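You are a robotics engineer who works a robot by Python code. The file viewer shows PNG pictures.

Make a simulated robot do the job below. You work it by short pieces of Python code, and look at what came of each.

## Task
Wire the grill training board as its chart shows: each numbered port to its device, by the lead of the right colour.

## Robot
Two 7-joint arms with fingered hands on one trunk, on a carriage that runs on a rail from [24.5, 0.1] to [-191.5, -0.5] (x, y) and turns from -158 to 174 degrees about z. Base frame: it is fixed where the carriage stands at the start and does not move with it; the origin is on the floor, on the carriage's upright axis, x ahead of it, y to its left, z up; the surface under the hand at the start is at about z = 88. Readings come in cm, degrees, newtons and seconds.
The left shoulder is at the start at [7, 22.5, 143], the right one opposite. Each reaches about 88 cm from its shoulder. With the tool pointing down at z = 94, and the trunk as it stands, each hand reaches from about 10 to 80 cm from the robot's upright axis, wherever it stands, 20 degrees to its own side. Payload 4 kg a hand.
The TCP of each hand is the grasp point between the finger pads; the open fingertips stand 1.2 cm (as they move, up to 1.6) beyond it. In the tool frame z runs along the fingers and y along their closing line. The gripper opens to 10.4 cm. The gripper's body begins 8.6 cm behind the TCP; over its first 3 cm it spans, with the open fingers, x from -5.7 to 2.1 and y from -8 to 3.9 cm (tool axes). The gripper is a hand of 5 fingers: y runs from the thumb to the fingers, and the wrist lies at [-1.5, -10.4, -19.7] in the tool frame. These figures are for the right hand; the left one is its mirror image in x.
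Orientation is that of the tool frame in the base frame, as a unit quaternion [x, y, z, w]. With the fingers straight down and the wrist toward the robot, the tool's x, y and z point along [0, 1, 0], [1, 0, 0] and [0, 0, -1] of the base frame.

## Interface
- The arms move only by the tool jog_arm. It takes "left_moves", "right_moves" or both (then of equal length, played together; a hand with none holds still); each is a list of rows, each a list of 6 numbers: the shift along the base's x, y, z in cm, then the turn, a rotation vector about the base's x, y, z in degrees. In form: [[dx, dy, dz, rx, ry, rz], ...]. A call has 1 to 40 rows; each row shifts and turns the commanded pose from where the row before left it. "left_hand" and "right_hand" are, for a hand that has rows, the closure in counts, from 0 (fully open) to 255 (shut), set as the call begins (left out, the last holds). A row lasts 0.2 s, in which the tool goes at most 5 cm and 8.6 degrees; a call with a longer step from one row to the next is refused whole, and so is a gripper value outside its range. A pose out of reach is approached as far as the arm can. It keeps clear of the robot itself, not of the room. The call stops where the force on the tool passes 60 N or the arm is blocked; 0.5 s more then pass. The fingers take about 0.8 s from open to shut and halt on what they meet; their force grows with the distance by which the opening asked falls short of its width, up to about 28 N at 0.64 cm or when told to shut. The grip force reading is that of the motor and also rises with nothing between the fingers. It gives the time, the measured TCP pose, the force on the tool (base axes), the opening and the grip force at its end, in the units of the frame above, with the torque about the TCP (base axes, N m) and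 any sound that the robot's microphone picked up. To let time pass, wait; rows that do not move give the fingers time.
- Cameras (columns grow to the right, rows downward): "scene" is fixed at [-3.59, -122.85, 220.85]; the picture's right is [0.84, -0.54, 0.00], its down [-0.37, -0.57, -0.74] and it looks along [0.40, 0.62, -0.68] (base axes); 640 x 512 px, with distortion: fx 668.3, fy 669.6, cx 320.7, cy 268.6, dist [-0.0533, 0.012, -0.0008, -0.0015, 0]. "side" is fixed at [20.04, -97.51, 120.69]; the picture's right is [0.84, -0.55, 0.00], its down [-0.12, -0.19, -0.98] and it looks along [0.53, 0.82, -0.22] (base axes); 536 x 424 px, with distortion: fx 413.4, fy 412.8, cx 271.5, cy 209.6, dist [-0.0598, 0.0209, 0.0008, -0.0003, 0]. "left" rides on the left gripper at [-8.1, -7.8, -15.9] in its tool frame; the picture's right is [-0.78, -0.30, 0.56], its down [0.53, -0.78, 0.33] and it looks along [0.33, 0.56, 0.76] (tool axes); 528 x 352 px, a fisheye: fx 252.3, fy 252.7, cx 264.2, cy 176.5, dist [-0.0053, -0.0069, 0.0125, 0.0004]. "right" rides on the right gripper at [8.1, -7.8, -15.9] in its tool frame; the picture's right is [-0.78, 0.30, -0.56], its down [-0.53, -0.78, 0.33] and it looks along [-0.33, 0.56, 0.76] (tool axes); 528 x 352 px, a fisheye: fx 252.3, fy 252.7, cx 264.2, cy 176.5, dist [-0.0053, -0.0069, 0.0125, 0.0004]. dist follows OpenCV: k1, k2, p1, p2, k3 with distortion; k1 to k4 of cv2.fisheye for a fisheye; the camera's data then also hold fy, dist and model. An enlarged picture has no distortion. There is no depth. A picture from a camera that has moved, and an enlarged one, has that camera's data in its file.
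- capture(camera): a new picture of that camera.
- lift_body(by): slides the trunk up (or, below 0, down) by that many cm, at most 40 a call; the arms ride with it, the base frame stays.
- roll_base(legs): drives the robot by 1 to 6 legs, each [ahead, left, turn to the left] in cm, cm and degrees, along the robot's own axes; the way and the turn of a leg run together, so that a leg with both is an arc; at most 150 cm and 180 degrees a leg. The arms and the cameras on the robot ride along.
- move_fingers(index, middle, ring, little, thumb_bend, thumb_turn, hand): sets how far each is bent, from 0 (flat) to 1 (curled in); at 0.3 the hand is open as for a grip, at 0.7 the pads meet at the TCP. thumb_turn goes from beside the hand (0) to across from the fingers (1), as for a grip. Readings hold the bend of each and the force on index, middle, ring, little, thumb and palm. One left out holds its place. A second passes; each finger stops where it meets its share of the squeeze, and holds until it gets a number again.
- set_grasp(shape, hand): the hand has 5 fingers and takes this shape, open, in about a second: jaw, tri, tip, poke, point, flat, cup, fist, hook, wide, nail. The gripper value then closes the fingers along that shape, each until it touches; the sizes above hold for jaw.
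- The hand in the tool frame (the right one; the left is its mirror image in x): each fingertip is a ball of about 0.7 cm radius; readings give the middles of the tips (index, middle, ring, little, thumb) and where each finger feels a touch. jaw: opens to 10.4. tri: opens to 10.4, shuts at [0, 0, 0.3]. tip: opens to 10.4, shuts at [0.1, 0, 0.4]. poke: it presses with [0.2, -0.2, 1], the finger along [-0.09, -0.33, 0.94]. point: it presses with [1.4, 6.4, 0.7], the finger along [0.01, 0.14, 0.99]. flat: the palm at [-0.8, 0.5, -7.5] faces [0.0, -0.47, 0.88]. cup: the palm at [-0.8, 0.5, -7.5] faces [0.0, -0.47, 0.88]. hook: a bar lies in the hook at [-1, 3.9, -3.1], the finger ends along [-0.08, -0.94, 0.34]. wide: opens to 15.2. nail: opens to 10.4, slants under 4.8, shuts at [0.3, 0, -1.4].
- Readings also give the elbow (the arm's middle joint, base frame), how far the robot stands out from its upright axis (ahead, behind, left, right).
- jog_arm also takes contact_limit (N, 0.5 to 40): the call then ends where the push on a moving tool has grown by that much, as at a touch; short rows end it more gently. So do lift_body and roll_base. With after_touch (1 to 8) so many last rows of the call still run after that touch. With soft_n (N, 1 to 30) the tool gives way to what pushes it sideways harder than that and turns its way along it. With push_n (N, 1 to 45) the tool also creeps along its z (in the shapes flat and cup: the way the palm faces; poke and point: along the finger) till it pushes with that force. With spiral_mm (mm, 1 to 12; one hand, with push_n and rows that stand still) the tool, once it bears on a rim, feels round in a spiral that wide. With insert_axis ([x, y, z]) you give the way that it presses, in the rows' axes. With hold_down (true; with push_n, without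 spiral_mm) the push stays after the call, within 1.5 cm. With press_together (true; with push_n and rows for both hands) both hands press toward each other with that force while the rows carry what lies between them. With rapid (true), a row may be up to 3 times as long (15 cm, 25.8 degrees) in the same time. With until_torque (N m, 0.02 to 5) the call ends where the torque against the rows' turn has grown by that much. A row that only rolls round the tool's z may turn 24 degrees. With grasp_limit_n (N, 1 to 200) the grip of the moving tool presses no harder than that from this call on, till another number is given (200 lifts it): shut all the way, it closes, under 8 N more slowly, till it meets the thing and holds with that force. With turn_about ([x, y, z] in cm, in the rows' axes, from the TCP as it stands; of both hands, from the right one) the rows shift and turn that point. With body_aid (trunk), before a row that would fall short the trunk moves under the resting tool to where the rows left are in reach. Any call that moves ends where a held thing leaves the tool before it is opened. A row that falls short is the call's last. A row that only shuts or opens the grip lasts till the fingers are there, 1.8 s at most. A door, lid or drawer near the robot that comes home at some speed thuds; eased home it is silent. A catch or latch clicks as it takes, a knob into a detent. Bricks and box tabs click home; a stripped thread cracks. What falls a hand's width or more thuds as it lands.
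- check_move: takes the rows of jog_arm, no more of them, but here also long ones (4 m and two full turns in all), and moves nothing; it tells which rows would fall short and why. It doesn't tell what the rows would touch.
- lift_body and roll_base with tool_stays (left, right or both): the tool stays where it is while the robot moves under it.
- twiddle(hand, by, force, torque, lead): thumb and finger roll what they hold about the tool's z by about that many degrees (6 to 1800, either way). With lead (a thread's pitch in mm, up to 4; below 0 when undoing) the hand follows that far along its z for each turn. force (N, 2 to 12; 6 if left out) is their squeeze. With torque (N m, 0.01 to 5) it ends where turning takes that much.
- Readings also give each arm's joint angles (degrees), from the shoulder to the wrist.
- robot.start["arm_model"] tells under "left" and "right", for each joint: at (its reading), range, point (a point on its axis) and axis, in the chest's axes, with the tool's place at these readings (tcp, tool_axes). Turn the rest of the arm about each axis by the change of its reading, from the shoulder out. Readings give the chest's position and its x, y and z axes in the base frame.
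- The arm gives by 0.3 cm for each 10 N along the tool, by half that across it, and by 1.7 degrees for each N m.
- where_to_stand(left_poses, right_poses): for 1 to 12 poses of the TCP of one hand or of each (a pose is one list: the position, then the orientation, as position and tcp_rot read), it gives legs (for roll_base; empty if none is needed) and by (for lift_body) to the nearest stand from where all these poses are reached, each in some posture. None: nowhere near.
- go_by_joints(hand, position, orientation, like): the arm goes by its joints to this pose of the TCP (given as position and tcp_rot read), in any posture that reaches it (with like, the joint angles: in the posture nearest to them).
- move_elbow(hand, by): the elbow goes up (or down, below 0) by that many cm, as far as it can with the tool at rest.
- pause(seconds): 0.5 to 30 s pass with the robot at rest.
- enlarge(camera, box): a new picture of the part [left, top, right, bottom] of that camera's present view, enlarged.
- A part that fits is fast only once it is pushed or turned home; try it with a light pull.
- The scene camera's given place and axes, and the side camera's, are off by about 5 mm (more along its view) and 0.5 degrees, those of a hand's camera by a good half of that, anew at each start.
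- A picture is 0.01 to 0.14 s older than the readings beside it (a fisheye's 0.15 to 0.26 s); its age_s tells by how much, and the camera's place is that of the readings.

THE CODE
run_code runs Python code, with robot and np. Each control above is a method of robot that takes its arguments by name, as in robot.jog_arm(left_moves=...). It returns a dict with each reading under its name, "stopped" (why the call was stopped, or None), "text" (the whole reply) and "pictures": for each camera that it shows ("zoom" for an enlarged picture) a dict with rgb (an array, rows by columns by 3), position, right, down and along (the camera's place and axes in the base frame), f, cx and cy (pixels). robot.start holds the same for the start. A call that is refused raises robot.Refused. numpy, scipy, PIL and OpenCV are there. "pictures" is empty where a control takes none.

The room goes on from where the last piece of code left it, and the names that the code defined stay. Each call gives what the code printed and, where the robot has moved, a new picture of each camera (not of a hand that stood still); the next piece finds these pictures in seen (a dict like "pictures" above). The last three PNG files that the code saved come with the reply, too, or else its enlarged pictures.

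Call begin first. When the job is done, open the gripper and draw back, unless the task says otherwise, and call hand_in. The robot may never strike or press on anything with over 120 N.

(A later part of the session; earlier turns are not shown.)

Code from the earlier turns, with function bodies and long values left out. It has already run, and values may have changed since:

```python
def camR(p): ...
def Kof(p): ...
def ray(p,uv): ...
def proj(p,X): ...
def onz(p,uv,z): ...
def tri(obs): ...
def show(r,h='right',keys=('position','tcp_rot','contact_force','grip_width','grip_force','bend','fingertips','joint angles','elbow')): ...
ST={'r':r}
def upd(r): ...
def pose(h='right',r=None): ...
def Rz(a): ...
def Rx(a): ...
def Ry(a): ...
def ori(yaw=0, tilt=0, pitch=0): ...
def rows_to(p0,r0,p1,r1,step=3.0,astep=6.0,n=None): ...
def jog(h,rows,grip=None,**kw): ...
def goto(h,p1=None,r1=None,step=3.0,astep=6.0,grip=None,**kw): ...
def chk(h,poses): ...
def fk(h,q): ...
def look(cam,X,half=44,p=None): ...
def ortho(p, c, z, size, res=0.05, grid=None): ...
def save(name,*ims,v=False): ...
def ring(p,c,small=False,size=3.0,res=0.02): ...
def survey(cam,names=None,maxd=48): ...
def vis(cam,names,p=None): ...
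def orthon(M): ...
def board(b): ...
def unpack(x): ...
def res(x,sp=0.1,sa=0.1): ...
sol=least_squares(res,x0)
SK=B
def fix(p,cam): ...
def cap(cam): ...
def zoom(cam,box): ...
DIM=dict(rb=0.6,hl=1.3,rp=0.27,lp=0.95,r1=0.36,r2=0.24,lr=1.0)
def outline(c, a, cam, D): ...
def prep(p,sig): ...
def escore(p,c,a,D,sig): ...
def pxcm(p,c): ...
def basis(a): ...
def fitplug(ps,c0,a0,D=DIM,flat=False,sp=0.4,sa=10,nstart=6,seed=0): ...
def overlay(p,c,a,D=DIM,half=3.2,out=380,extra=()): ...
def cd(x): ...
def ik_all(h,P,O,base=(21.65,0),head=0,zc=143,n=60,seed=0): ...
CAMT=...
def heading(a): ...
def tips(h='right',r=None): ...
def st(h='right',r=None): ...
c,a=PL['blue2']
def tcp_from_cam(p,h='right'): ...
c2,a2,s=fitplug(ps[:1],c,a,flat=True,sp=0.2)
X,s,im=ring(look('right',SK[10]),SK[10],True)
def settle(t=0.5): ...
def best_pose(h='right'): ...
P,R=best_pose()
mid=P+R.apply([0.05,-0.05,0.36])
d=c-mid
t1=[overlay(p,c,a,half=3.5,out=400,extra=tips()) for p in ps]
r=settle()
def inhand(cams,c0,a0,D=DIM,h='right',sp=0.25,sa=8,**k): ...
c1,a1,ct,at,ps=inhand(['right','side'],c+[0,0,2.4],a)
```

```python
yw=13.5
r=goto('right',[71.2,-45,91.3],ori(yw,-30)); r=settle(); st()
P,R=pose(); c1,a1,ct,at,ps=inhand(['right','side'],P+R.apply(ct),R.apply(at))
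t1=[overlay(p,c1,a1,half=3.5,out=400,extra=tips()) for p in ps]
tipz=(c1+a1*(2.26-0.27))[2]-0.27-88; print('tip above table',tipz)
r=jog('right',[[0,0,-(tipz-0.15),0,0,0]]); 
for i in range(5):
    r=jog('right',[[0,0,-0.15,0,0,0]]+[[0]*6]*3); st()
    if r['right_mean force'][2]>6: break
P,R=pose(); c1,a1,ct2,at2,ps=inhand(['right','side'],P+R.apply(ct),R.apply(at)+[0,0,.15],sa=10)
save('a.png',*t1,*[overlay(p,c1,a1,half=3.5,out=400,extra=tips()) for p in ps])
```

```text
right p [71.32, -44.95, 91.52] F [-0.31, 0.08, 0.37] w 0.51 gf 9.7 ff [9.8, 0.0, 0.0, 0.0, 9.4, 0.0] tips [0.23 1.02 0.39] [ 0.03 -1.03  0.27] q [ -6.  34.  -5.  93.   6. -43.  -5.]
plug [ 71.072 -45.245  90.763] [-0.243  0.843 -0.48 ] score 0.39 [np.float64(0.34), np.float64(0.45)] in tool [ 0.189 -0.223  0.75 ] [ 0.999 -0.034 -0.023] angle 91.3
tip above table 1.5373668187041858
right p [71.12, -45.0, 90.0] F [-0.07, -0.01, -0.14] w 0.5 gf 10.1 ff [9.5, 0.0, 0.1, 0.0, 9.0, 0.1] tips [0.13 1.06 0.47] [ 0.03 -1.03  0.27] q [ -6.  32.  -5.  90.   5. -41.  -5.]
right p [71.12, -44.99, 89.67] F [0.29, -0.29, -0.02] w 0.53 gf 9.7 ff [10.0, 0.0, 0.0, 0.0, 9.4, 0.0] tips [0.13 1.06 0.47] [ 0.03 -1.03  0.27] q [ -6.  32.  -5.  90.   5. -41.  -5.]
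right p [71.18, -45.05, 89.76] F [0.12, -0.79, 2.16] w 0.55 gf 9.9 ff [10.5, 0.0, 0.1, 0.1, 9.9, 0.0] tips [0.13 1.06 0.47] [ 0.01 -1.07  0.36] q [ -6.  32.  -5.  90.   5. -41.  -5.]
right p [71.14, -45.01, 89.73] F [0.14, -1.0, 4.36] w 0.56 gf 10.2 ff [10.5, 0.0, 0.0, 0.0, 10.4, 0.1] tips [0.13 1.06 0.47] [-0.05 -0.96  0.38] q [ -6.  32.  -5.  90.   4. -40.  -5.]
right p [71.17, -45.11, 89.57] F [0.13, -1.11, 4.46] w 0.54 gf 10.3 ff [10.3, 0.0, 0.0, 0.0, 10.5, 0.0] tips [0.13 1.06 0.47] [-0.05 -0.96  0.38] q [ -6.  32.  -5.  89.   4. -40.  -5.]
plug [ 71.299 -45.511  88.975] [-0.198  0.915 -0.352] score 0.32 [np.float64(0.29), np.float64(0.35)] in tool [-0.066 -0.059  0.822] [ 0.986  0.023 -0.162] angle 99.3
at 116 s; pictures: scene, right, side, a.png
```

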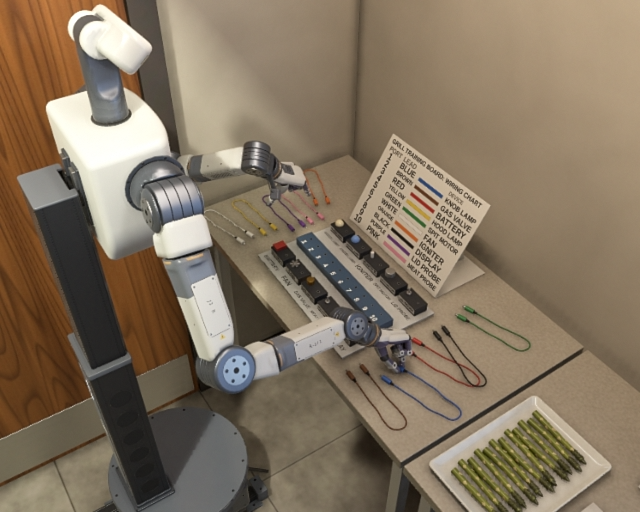

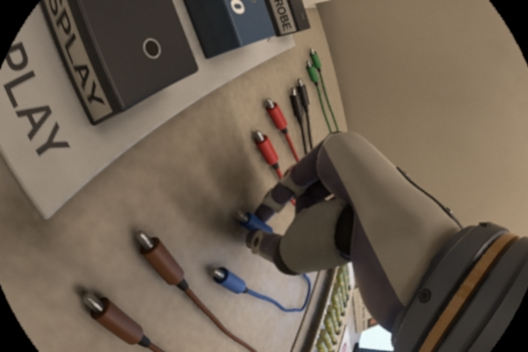

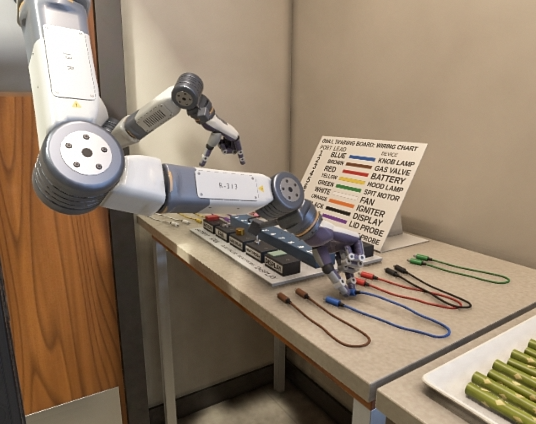

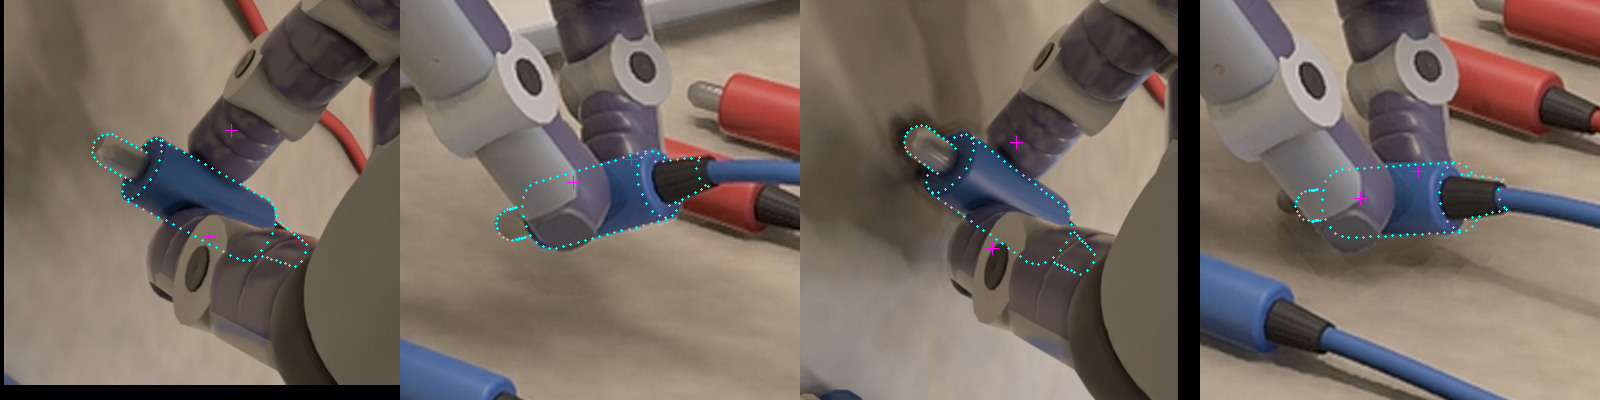

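```python
r=jog('right',[[0,0,1,0,0,0]]*2)
r=goto('right',[71.2,-44,92],ori(yw,0))
print(chk('right',[([72,-41,92],ori(-45,0)),([73,-39.5,92],ori(-95,0))])['text'])
r=goto('right',[72,-41,92],ori(-45,0)); st()
r=goto('right',[73,-39.5,92],ori(-95,0)); r=settle(); st(); print(r['right_elbow'])
z=look('side',[72,-48,89],80); z2=look('scene',[72,-48,89],80)
```

```text
every row is in reach
right fingertips at the last pose, as now bent (base frame): [[73.1, -40.5, 91.6], [72.1, -39.2, 98.0], [70.5, -38.9, 98.7], [69.3, -38.7, 99.1], [73.2, -38.5, 91.8]]
right p [71.99, -41.07, 92.23] F [-0.7, 1.4, 0.7] w 0.34 gf 9.5 ff [8.1, 0.0, 0.0, 0.0, 8.1, 0.0] tips [0.2  0.97 0.48] [ 0.17 -0.93  0.25] q [  1.  16.   5.  93.  -9. -68.  45.]
right p [72.91, -39.44, 91.97] F [0.43, -0.56, 0.21] w 0.34 gf 5.6 ff [4.0, 0.0, 0.0, 0.1, 4.3, 0.0] tips [0.09 1.02 0.39] [ 0.15 -1.11  0.4 ] q [ 17.  12.  -5.  77. -24. -97.  93.]
[40.3, -29.41, 111.98]
at 124 s; pictures: scene, right, side, 301_zoom.png, 303_zoom.png
```

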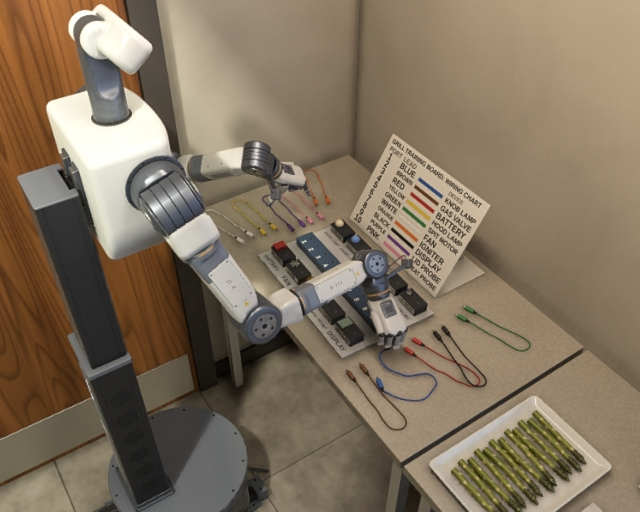

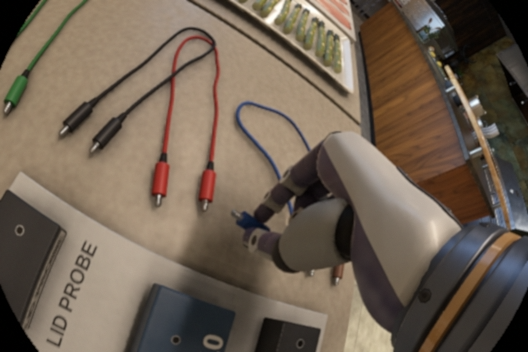

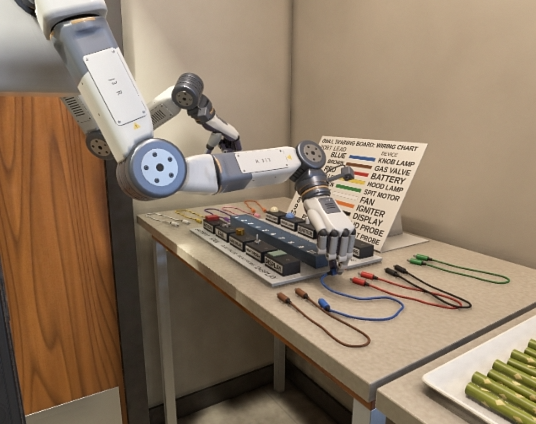

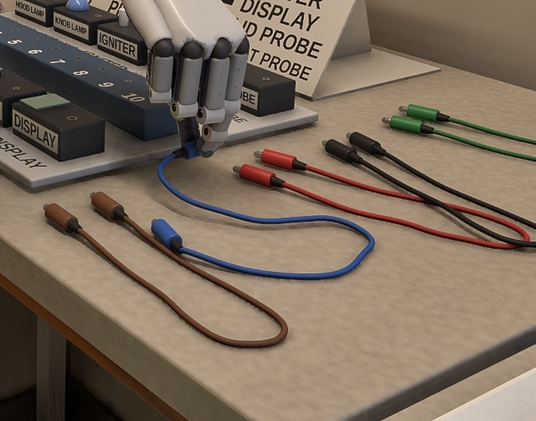

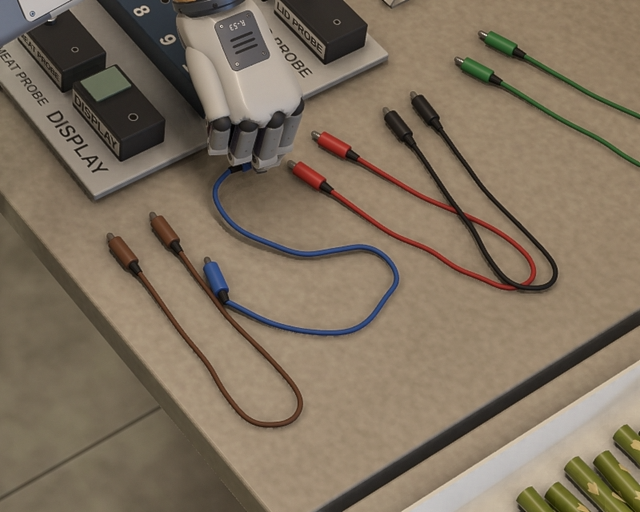

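```python
P,R=pose(); c1,a1,ct3,at3,ps=inhand(['right','side'],P+R.apply([0,0,0.85]),R.apply(at2),sa=10)
print(ST['r']['right_touch']); r=settle(1); st(); print(r['right_touch'])
save('a.png',*[overlay(p,c1,a1,half=3,out=600,extra=tips()) for p in ps])
```

```text
plug [ 72.962 -39.551  90.949] [ 0.995 -0.063  0.08 ] score 0.38 [np.float64(0.38), np.float64(0.39)] in tool [ 0.147 -0.055  0.982] [ 0.996 -0.02  -0.086] angle 95.0
[[0.03, 0.44, 0.58], None, None, None, [0.17, -0.49, 0.62]]
right p [72.9, -39.44, 91.96] F [-0.03, 0.03, -0.23] w 0.52 gf 4.7 ff [4.5, 0.0, 0.0, 0.0, 4.3, 0.0] tips [0.09 1.02 0.39] [ 0.05 -1.1   0.3 ] q [ 17.  12.  -5.  77. -24. -97.  93.]
[[0.14, 0.47, 0.61], None, None, None, [0.07, -0.47, 0.61]]
at 126 s; pictures: scene, side, a.png
```

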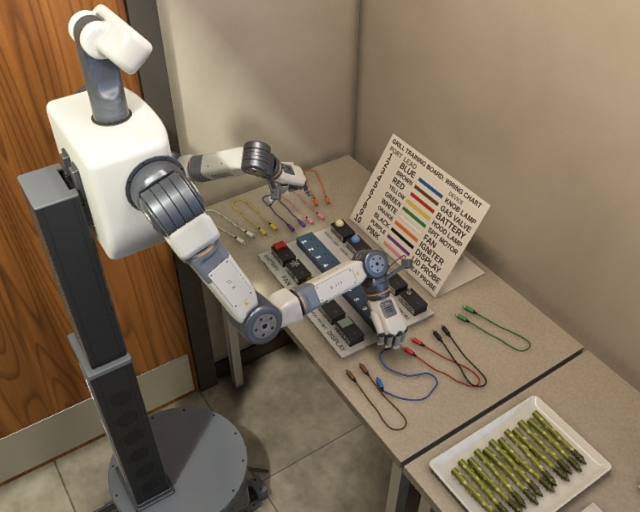

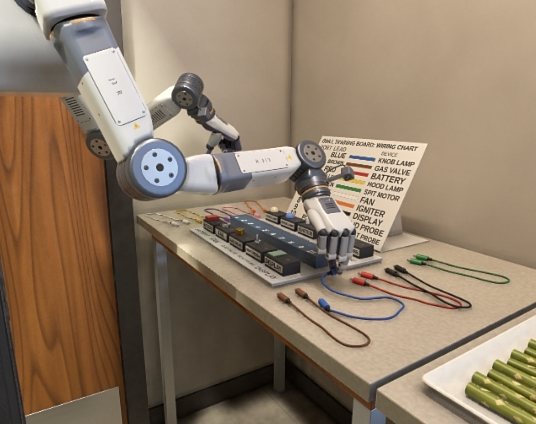

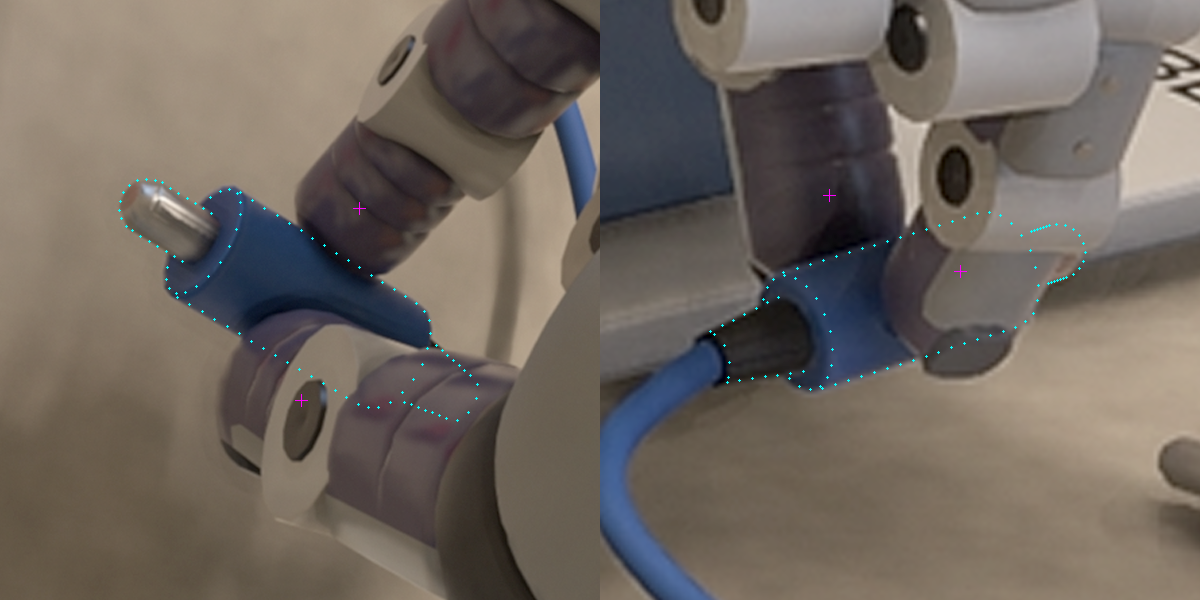

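```python
r=goto('right',[71.5,-39.8,90.2],ori(-98,0),step=1.5)
r=jog('right',[[0,0,-0.15,0,0,0]]*7,contact_limit=2); st()
r=jog('right',[[0]*6]*3,grip=200); st()
r=jog('right',[[0,0,1,0,0,0]]*2+[[0,0,3,0,0,0]]*2); r=settle(1); st()
c0=np.array([71.5,-39.8,88.6]); ps=[look('right',c0,44),look('side',c0,45)]
c,a,s=fitplug(ps,c0,[1,0,0],flat=True,sp=0.6,sa=20); print(c,a,heading(a),s)
save('a.png',*[overlay(p,c,a,half=5,out=500) for p in ps])
```

```text
STOPPED: stopped in row 6 (right hand): the force on the tool changed by as much as was asked; the commanded pose now lies on the row's line, as far along as the tool got
right p [71.56, -39.86, 89.46] F [-0.6, 0.6, 1.6] w 0.54 gf 5.1 ff [4.8, 0.0, 0.0, 0.1, 4.6, 0.1] tips [0.09 1.02 0.39] [ 0.05 -1.1   0.3 ] q [ 15.  12.  -4.  75. -24. -94.  97.]
right p [71.56, -39.87, 89.43] F [0.09, 0.0, 0.5] w 2.11 gf 0.1 ff [0.3, 0.0, 0.0, 0.0, 0.2, 0.0] tips [0.   1.9  0.42] [ 0.09 -1.91  0.36] q [ 15.  12.  -4.  75. -24. -94.  97.]
right p [71.73, -39.92, 97.51] F [0.02, -0.13, -0.08] w 2.09 gf 0.1 ff [0.0, 0.0, 0.0, 0.1, 0.0, 0.0] tips [-0.05  1.86  0.39] [ 0.09 -1.91  0.36] q [  16.   13.   -2.   87.  -25. -106.   90.]
[ 71.783 -39.71   88.6  ] [0.386 0.923 0.   ] 67.32416757463292 0.42553786016887407
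at 132 s; pictures: scene, right, side, a.png
```

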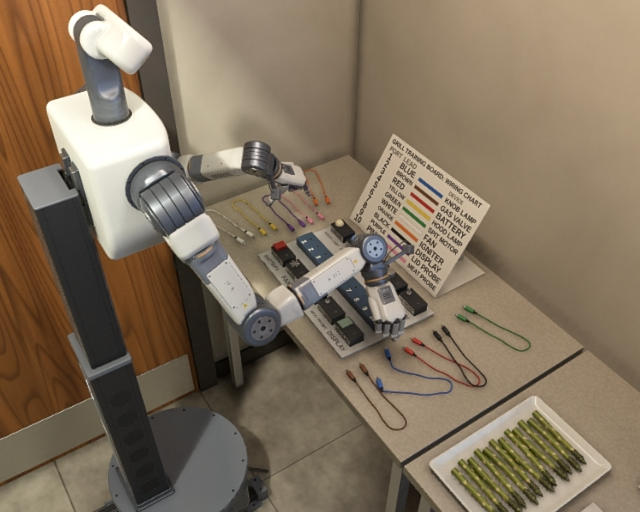

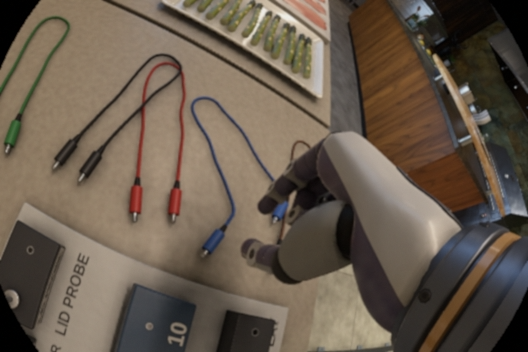

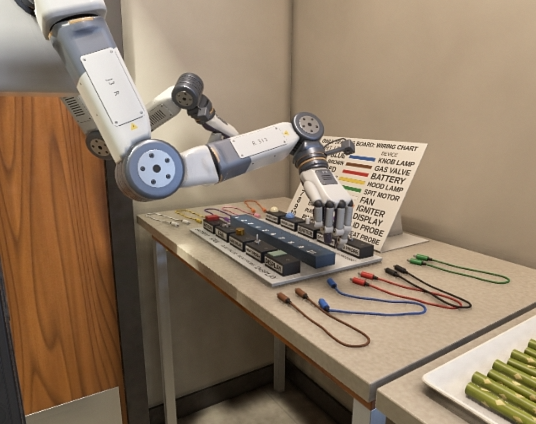

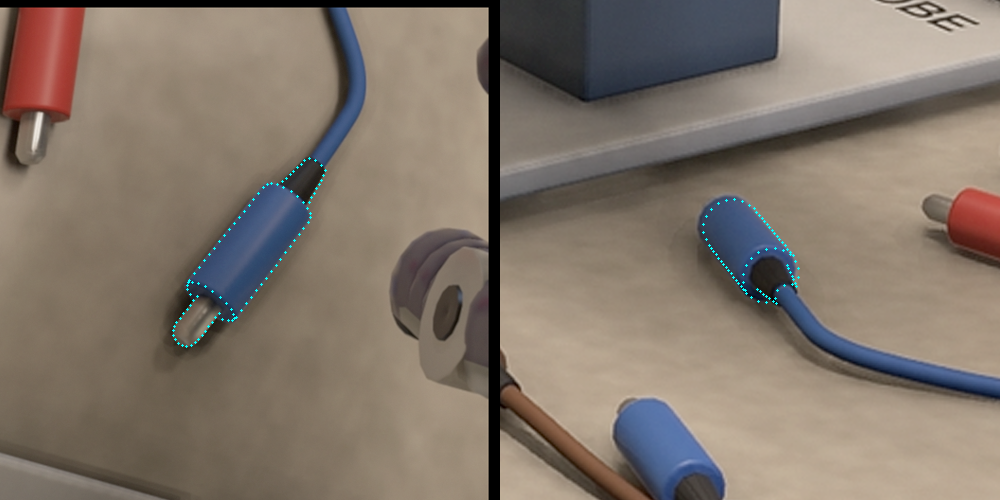

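```python
def lookplug(c0,a0,cams=('right','side'),D=DIM,sp=0.6,sa=20,flat=True):
    c0=np.array(c0,float); ps=[look(cm,c0,44 if cm in('left','right') else 45 if cm=='side' else 50) for cm in cams]
    c,a,s=fitplug(ps,c0,a0,D,flat=flat,sp=sp,sa=sa); print('plug',c,a,'heading %.1f score %.2f'%(heading(a),s)); return c,a,ps
r=upd(robot.set_grasp(shape='tri',hand='right'))
O=ori(heading(a)-90,0)
r=goto('right',c+[0,0,6],O,grip=195)
r=goto('right',c+[0,0,2.4],O,step=1.5); r=settle(); st(); print(r['right_fingertips'])
c,a,ps=lookplug(c,a,('right',),sp=0.2,sa=5)
P,R=best_pose(); d=c-0.2*a-(P+R.apply([0.05,-0.03,0])); print(d)
r=jog('right',[[d[0],d[1],89.7-P[2],0,0,0]])
r=jog('right',[[0,0,-0.12,0,0,0]]*8,contact_limit=3); st()
r=jog('right',[[0]*6]*4,grip=255,grasp_limit_n=6); st(); print(r['right_touch'],r['right_fingertips'])
r=jog('right',[[0,0,0.8,0,0,0]]*4); r=settle(); st()
P,R=pose(); c1,a1,ct,at,ps=inhand(['right','side'],P+R.apply([0.2,0,0.65]),R.apply([1,0,0]))
save('a.png',*[overlay(p,c1,a1,half=3.5,out=500) for p in ps])
```

```text
right p [71.88, -39.69, 90.9] F [-0.22, 0.0, 0.55] w 2.33 gf 0.1 ff [0.1, 0.0, 0.0, 0.0, 0.0, 0.0] tips [0.88 1.92 0.37] [ 0.02 -2.    0.29] q [ -1.  36. -11.  93.  11. -55.  42.]
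[[0.88, 1.92, 0.37], [-0.9, 1.87, 0.37], [-2.54, -0.77, -5.51], [-3.64, -0.87, -6.22], [0.02, -2.0, 0.29]]
plug [ 71.776 -39.512  88.6  ] [0.379 0.925 0.   ] heading 67.7 score 0.51
[-0.068 -0.088 -2.331]
STOPPED: stopped in row 8 (right hand): the force on the tool changed by as much as was asked; the commanded pose now lies on the row's line, as far along as the tool got
right p [71.71, -39.75, 89.29] F [0.1, -0.6, 0.6] w 2.34 gf 0.0 ff [0.0, 0.0, 0.0, 0.0, 0.1, 0.0] tips [0.88 1.92 0.37] [ 0.02 -2.    0.29] q [ -1.  34. -12.  90.  10. -52.  42.]
right p [71.71, -39.72, 89.29] F [-0.08, -0.01, 1.38] w 0.67 gf 6.2 ff [3.1, 3.0, 0.1, 0.0, 6.3, 0.0] tips [0.91 1.05 0.42] [ 0.02 -1.19  0.28] q [ -1.  34. -12.  90.  10. -52.  42.]
[[0.94, 0.51, 0.52], [-0.99, 0.49, 0.49], None, None, [0.0, -0.75, 0.48]] [[0.91, 1.05, 0.42], [-0.92, 0.97, 0.4], [-2.55, -0.69, -6.26], [-3.58, -0.65, -6.9], [0.02, -1.19, 0.28]]
right p [71.67, -39.83, 92.4] F [0.01, 0.05, -0.18] w 0.7 gf 6.3 ff [2.8, 2.8, 0.0, 0.1, 5.7, 0.0] tips [0.91 1.05 0.42] [ 0.02 -1.19  0.28] q [ -2.  36. -10.  95.  12. -57.  41.]
plug [ 71.524 -39.39   91.794] [0.354 0.935 0.023] score 0.36 [np.float64(0.33), np.float64(0.39)] in tool [ 0.328 -0.32   0.563] [ 0.999 -0.027 -0.026] angle 91.5
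at 144 s; pictures: scene, right, side, a.png
```

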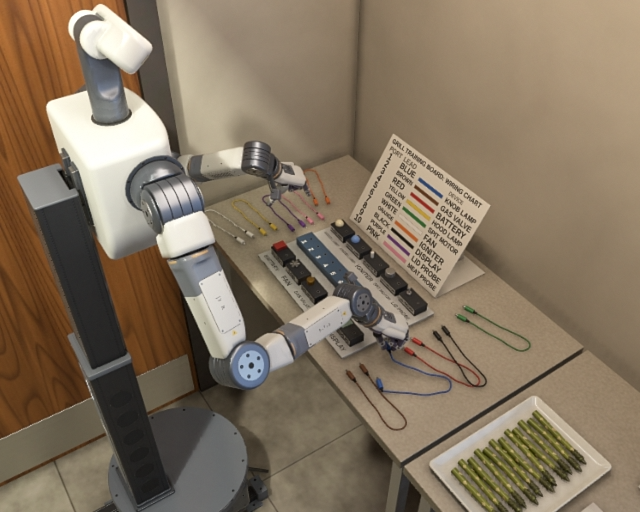

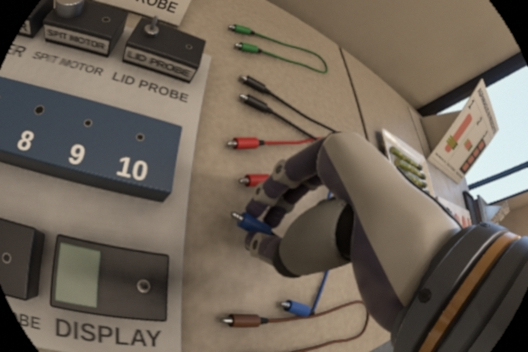

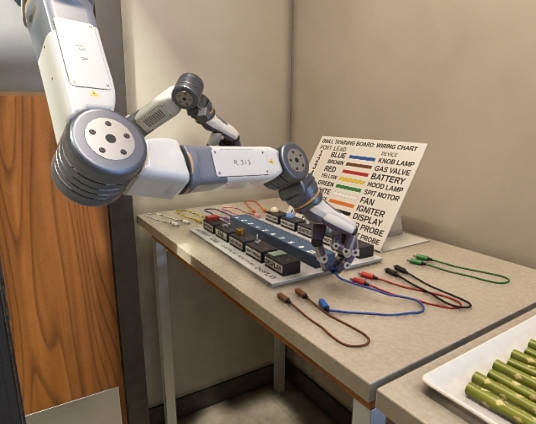

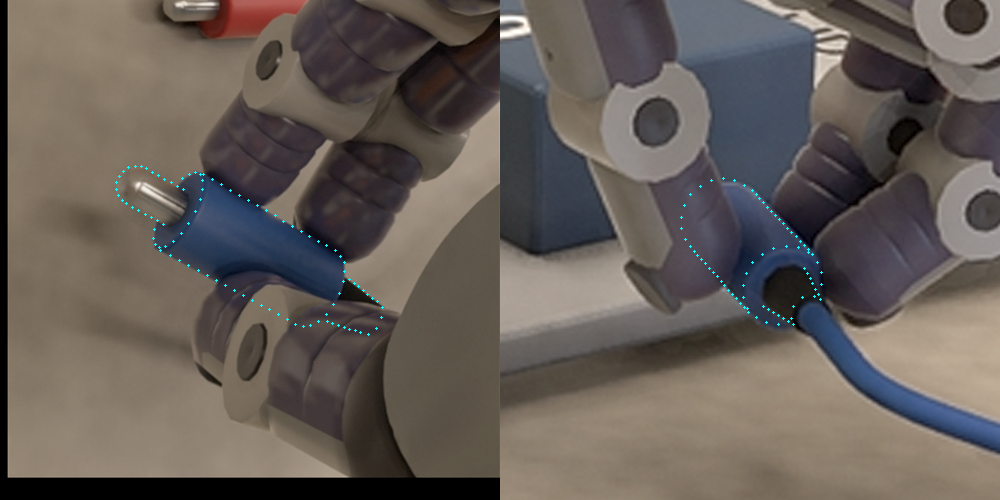

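```python
BY=sol.x[3]
def bpt(u,v,z=92.0): return np.r_[(Rz(BY).apply([u,v,0])+SK[1])[:2],z]
p=look('right',bpt(-1,-38),60); save('b.png',ortho(p,bpt(-1,-38),92.0,(8,8),0.02,1)); print(bpt(0,-39),bpt(-3.6,-39))
r=goto('right',[74.5,-37.2,94.2],ori(BY,-35),step=2); r=settle(); st()
P,R=pose(); c1,a1,ct,at,ps=inhand(['right','side'],P+R.apply(ct),R.apply(at))
save('a.png',*[overlay(p,c1,a1,half=3.5,out=500) for p in ps])
```

```text
[ 76.476 -32.889  92.   ] [ 72.878 -32.783  92.   ]
right p [74.57, -37.08, 94.28] F [-0.08, 0.24, -0.23] w 0.71 gf 5.6 ff [3.0, 2.5, 0.0, 0.1, 5.5, 0.0] tips [0.91 1.05 0.42] [ 0.02 -1.19  0.28] q [ 10.  33. -30.  94. -14. -69.  28.]
plug [ 74.286 -37.137  93.507] [ 0.026  0.819 -0.573] score 0.42 [np.float64(0.42), np.float64(0.4)] in tool [ 0.313 -0.251  0.715] [ 1.    -0.002  0.001] angle 89.9
at 147 s; pictures: scene, right, side, b.png, a.png
```

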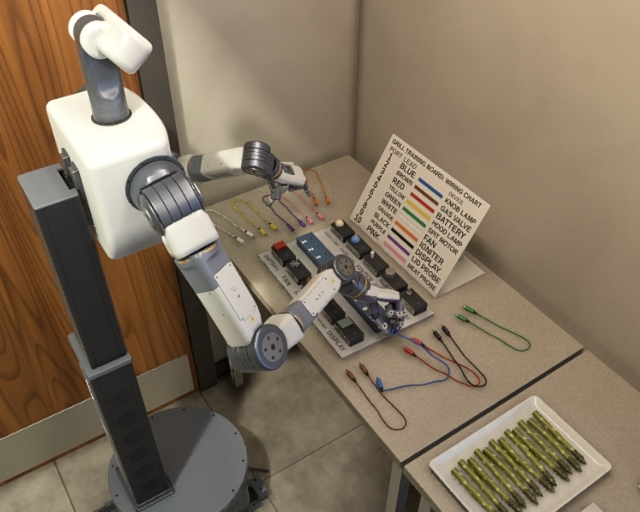

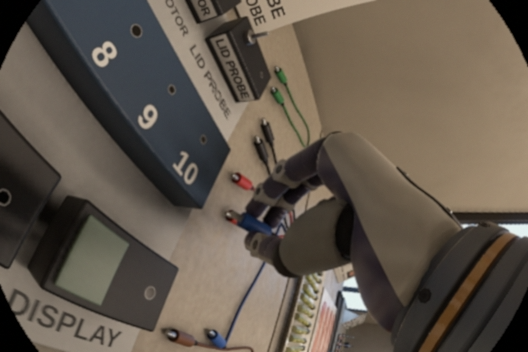

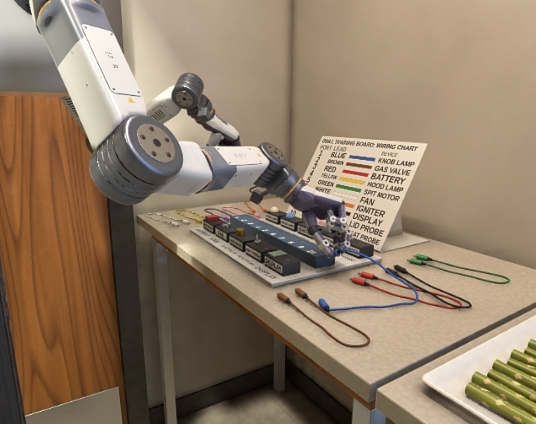

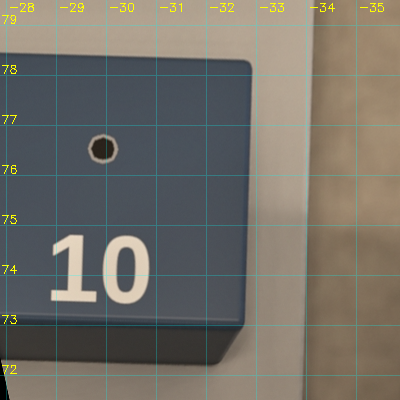

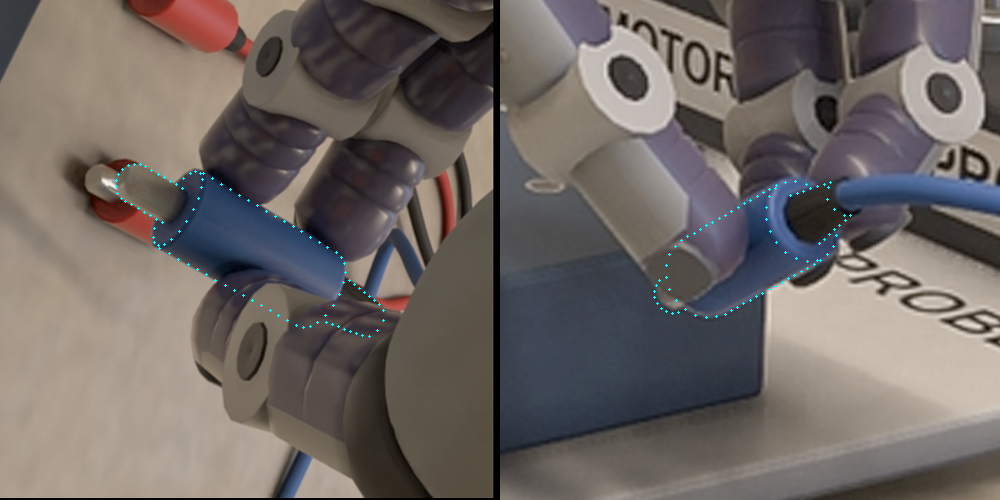

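```python
T=c1+1.99*a1; Tg=bpt(-2,-39-0.27-0.05,91.5); d=Tg-T; print(d)
r=jog('right',[[d[0],d[1]-0.3,d[2],0,0,0],[0,0.3,0,0,0,0]]); st()
P,R=pose(); G=np.array([0,-0.1,0.45]); v=R.apply(G-(ct+1.99*at)); L=np.hypot(v[1],v[2]); th0=np.degrees(np.arctan2(v[2],-v[1])); print(L,th0)
def arcrows(L,t0,t1,n,yaw):
    th=np.radians(np.linspace(t0,t1,n+1)); pts=np.c_[0*th,-L*np.cos(th),L*np.sin(th)]
    return [list(x)+[0,0,0] for x in Rz(yaw).apply(np.diff(pts,axis=0))]
for k in range(3):
    r=jog('right',arcrows(L,th0+k*55/3,th0+(k+1)*55/3,4,BY),contact_limit=8); st(); print(r['right_touch'])
    if r['stopped']: break
r=settle(); st()
P,R=pose(); a0=R.apply([np.sin(np.radians(40)),0,np.cos(np.radians(40))])
c1,a1,ct,at,ps=inhand(['right','side'],P+R.apply(G)+0.3*a0,a0,sa=15)
save('a.png',*[overlay(p,c1,a1,half=3.5,out=500) for p in ps])
```

```text
[ 0.13   2.356 -0.867]
right p [74.72, -34.64, 93.25] F [0.2, 0.1, 0.3] w 0.71 gf 5.7 ff [2.9, 2.6, 0.1, 0.1, 5.5, 0.1] tips [0.91 1.05 0.42] [ 0.02 -1.19  0.28] q [ 10.  30. -31.  93. -17. -70.  28.]
2.32214269145259 41.282248987924696
STOPPED: stopped in row 4 (right hand): the held thing left the tool; the commanded pose is now the measured one
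right p [74.8, -34.03, 93.77] F [-0.1, -0.1, -0.4] w 0.0 gf 4.0 ff [0.1, 0.0, 0.1, 0.1, 0.1, 0.0] tips [0.88 0.56 0.35] [ 0.   -0.69  0.29] q [ 10.  29. -31.  93. -17. -71.  28.]
Traceback (most recent call last):
  File "code30", line 9, in <module>
    r=jog('right',arcrows(L,th0+k*55/3,th0+(k+1)*55/3,4,BY),contact_limit=8); st(); print(r['right_touch'])
                                                                                          ~^^^^^^^^^^^^^^^
KeyError: 'right_touch'
at 149 s; pictures: scene, right, side
```

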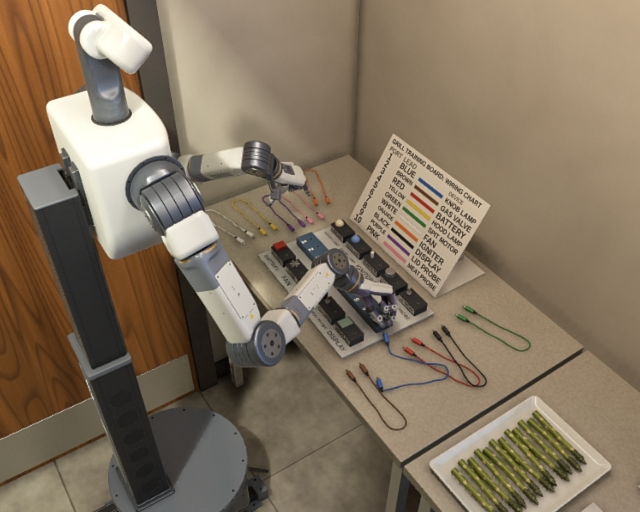

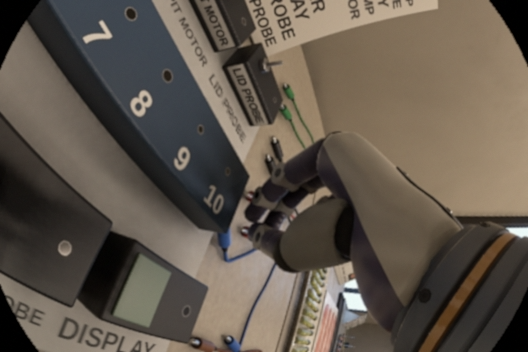

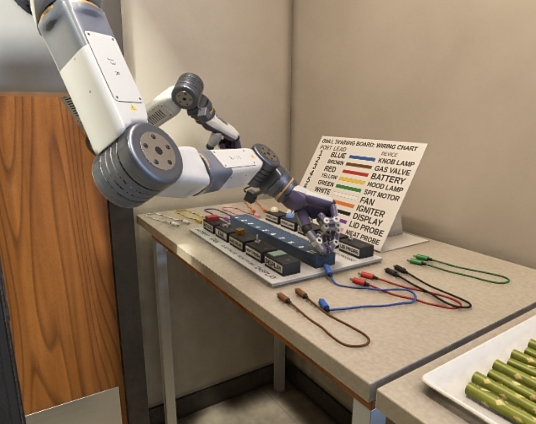

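```python
r=jog('right',[[0,-1,2,0,0,0]]*4,grip=195)
r=goto('right',[74,-44,103],ori(0,0)); r=upd(robot.set_grasp(shape='tip',hand='right')); r=jog('right',[[0]*6]*4,grip=196); r=settle()
p=look('right',[72,-40,88.5],70); save('a.png',ortho(p,(72,-43),88.6,(24,24),0.04,2),look('side',[74,-37,88.5],50)['rgb'])
```

```text
at 156 s; pictures: scene, right, side, a.png
```

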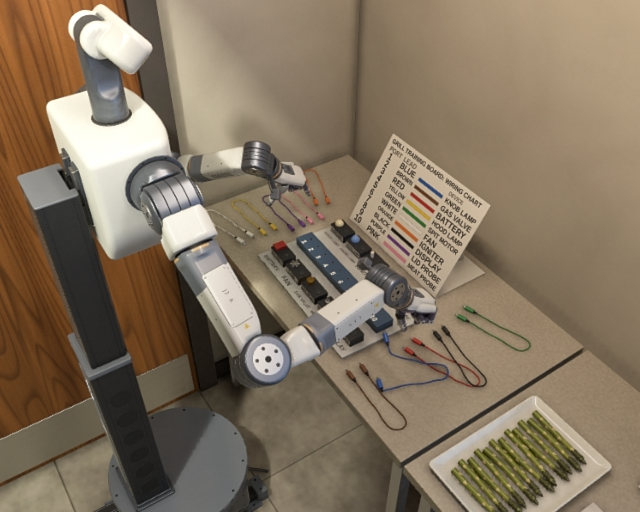

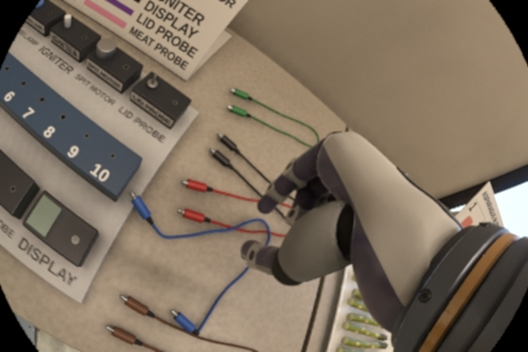

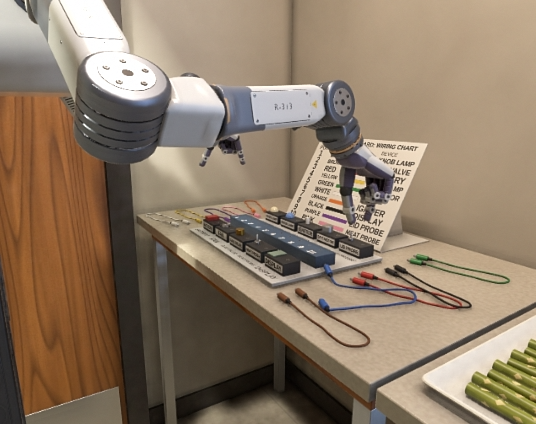

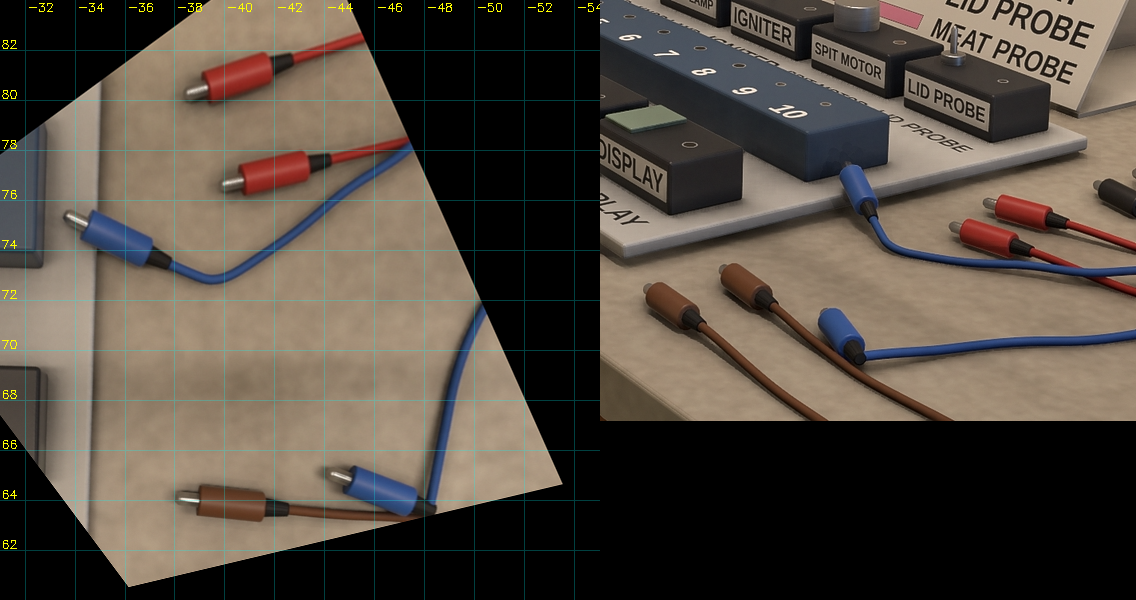

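```python
r=upd(robot.roll_base(legs=[[2,0,-15]])); print(r['robot x, y, heading'],r['stands out'],r['left_position'],r['right_position'],r['left_elbow'])
M=np.array([66,-22,110.])
print(chk('right',[([70,-40,100],ori(0,0)),([68,-32,106],ori(45,-45)),(M,ori(90,-90))])['text'])
print(chk('left',[(M+[6,8,3],ori(-45,0)),(M+[6,0,2],ori(-90,-15)),(M+[0,0,2],ori(-90,-15))])['text'])
for h,P,O in [('right',M,ori(90,-90)),('right',M,ori(90,-105)),('left',M+[0,0,2],ori(-90,-15)),('left',M+[0,0,2],ori(-90,0))]:
    d,so=ik_all(h,P,O,(23.7,0),-15,143,n=14); print(h,round(d))
    for s in so[:4]: print('   ',round(s[0]),s[1].round(),s[2].round())
```

```text
[23.68, 0.06, -14.9] [57.0, 232.4, 37.0, 73.6] [74.4, -5.09, 108.0] [62.89, -56.12, 102.95] [54.5, 22.89, 114.52]
every row is in reach
right fingertips at the last pose, as now bent (base frame): [[66.4, -20.1, 109.9], [61.3, -22.4, 110.9], [60.5, -22.7, 112.5], [59.8, -22.8, 113.6], [66.3, -24.0, 110.0]]
every row is in reach
left fingertips at the last pose, as now bent (base frame): [[66.0, -27.8, 111.8], [68.1, -21.6, 116.3], [69.9, -21.3, 116.7], [71.2, -21.2, 117.0], [66.0, -16.0, 111.8]]
right 39
    30 [-18.  15.  -5. 114. -82.  41.   6.] [ 14. -30. 111.]
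    30 [-11.  37. -25. 114. -50.  19. -13.] [ 16. -42. 116.]
    30 [-18.  11.  -2. 114. -86.  46.   7.] [ 15. -27. 111.]
    4 [ -14.  -19.   20.  114. -103.   78.    4.] [ 22. -12. 111.]
right 44
    40 [-14.  28. -20. 104. -33.  35. -44.] [ 16. -37. 113.]
    20 [-17.  -3.   8. 104. -76.  62. -19.] [ 17. -20. 110.]
    19 [-17.  -4.   8. 104. -77.  64. -19.] [ 17. -19. 110.]
    2 [-12. -21.  25. 104. -91.  83. -16.] [ 23. -11. 111.]
left 50
    30 [ 44.   7. -48.  90.  63. -82. -13.] [ 61.  16. 119.]
    27 [ 41.   4. -44.  90.  60. -85. -15.] [ 59.  15. 118.]
    10 [  37.   -0.  -38.   90. -126.   90.  162.] [ 57.  13. 117.]
    2 [  48.   10.  -55.   90. -112.   77.  170.] [ 62.  17. 121.]
left 46
    33 [  94.   14. -114.   99.   79.  -30.   17.] [ 70.  18. 145.]
    26 [ 37.   3. -45.  99.  44. -86. -17.] [ 57.  15. 117.]
    21 [ 32.  -2. -39.  99.  38. -91. -22.] [ 54.  13. 115.]
    14 [  32.   -2.  -39.   99. -142.   91.  158.] [ 54.  13. 115.]
at 158 s; pictures: scene, right, left, side
```

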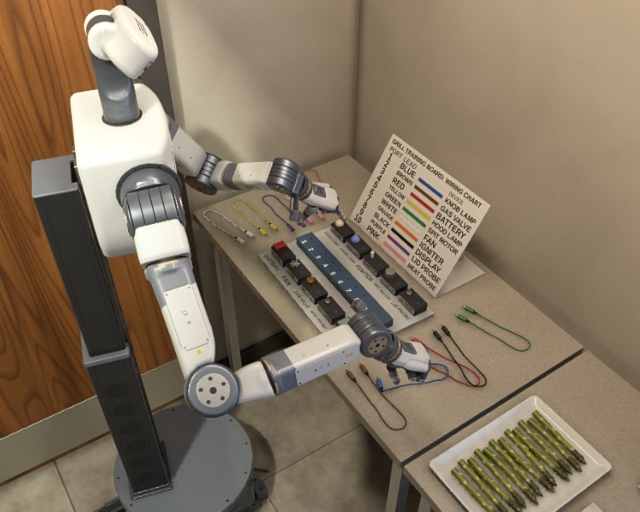

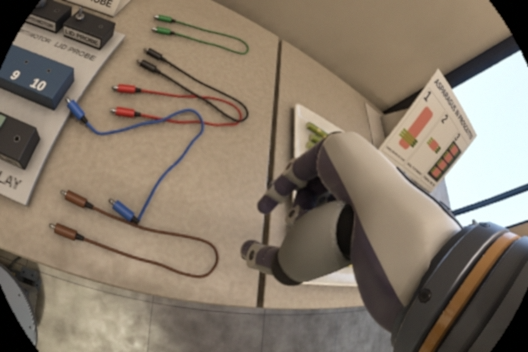

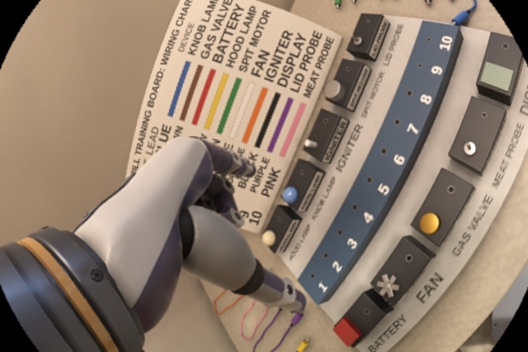

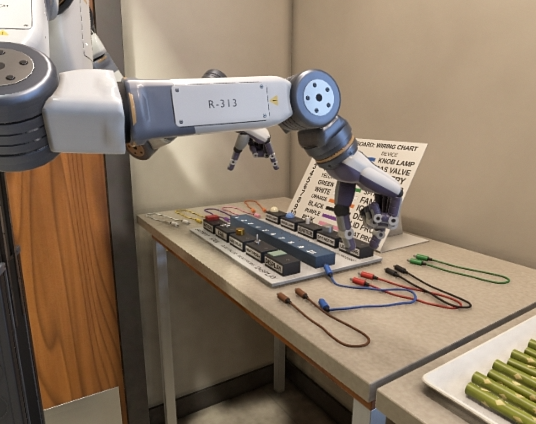

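```python
r=upd(robot.set_grasp(shape='tri',hand='left'))
r=goto('right',[66,-42,106],ori(0,0),grip=222); r=goto('right',[66,-32,109],ori(45,-45)); r=goto('right',M,ori(90,-90)); st(); print(r['right_elbow'])
r=goto('left',M+[8,8,4],ori(-45,0),grip=185); st('left')
r=goto('left',M+[6,0,2.3],ori(-90,-15)); st('left'); print(r['left_elbow'],r['stands out'])
r=goto('left',M+[0.8,0,2.3],ori(-90,-15),step=1,contact_limit=3); r=settle(); st('left'); st('right')
save('a.png',look('side',M+[0,0,1],45)['rgb'],look('left',M+[0,0,1],50)['rgb'],look('right',M+[0,0,1],50)['rgb'])
```

```text
right p [66.04, -22.08, 110.17] F [0.3, -0.4, -0.8] w 1.28 gf 0.0 ff [0.0, 0.0, 0.0, 0.0, 0.1, 0.0] tips [0.01 1.35 0.39] [ 0.03 -1.54  0.34] q [ -8.  43. -32. 114. -30.  14. -31.]
[17.32, -44.53, 117.38]
left p [74.02, -13.9, 114.2] F [0.8, -0.9, -0.2] w 2.8 gf 0.1 ff [0.0, 0.1, 0.0, 0.1, 0.0, 0.0] tips [-0.85  1.81  0.24] [-0.18 -1.73  0.16] q [ 36.  12. -42. 109.  23. -91.  22.]
left p [71.91, -22.14, 112.2] F [0.5, 0.6, 0.9] w 2.99 gf 0.1 ff [0.0, 0.0, 0.1, 0.0, 0.0, 0.0] tips [-0.99  2.16  0.41] [-0.04 -2.3   0.35] q [ 49.   6. -47.  77.  68. -80. -21.]
[62.54, 14.82, 121.88] [61.2, 232.4, 31.9, 73.7]
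left p [66.86, -21.9, 112.33] F [-0.57, 0.22, -0.09] w 2.99 gf 0.0 ff [0.0, 0.0, 0.1, 0.0, 0.0, 0.0] tips [-0.99  2.16  0.41] [-0.04 -2.3   0.35] q [ 45.   7. -49.  89.  64. -81. -13.]
right p [66.04, -22.1, 110.16] F [0.3, -0.21, -0.5] w 1.28 gf 0.1 ff [0.1, 0.1, 0.0, 0.0, 0.0, 0.0] tips [0.01 1.35 0.39] [ 0.03 -1.54  0.34] q [ -8.  43. -32. 115. -30.  14. -30.]
at 172 s; pictures: scene, right, left, side, a.png
```

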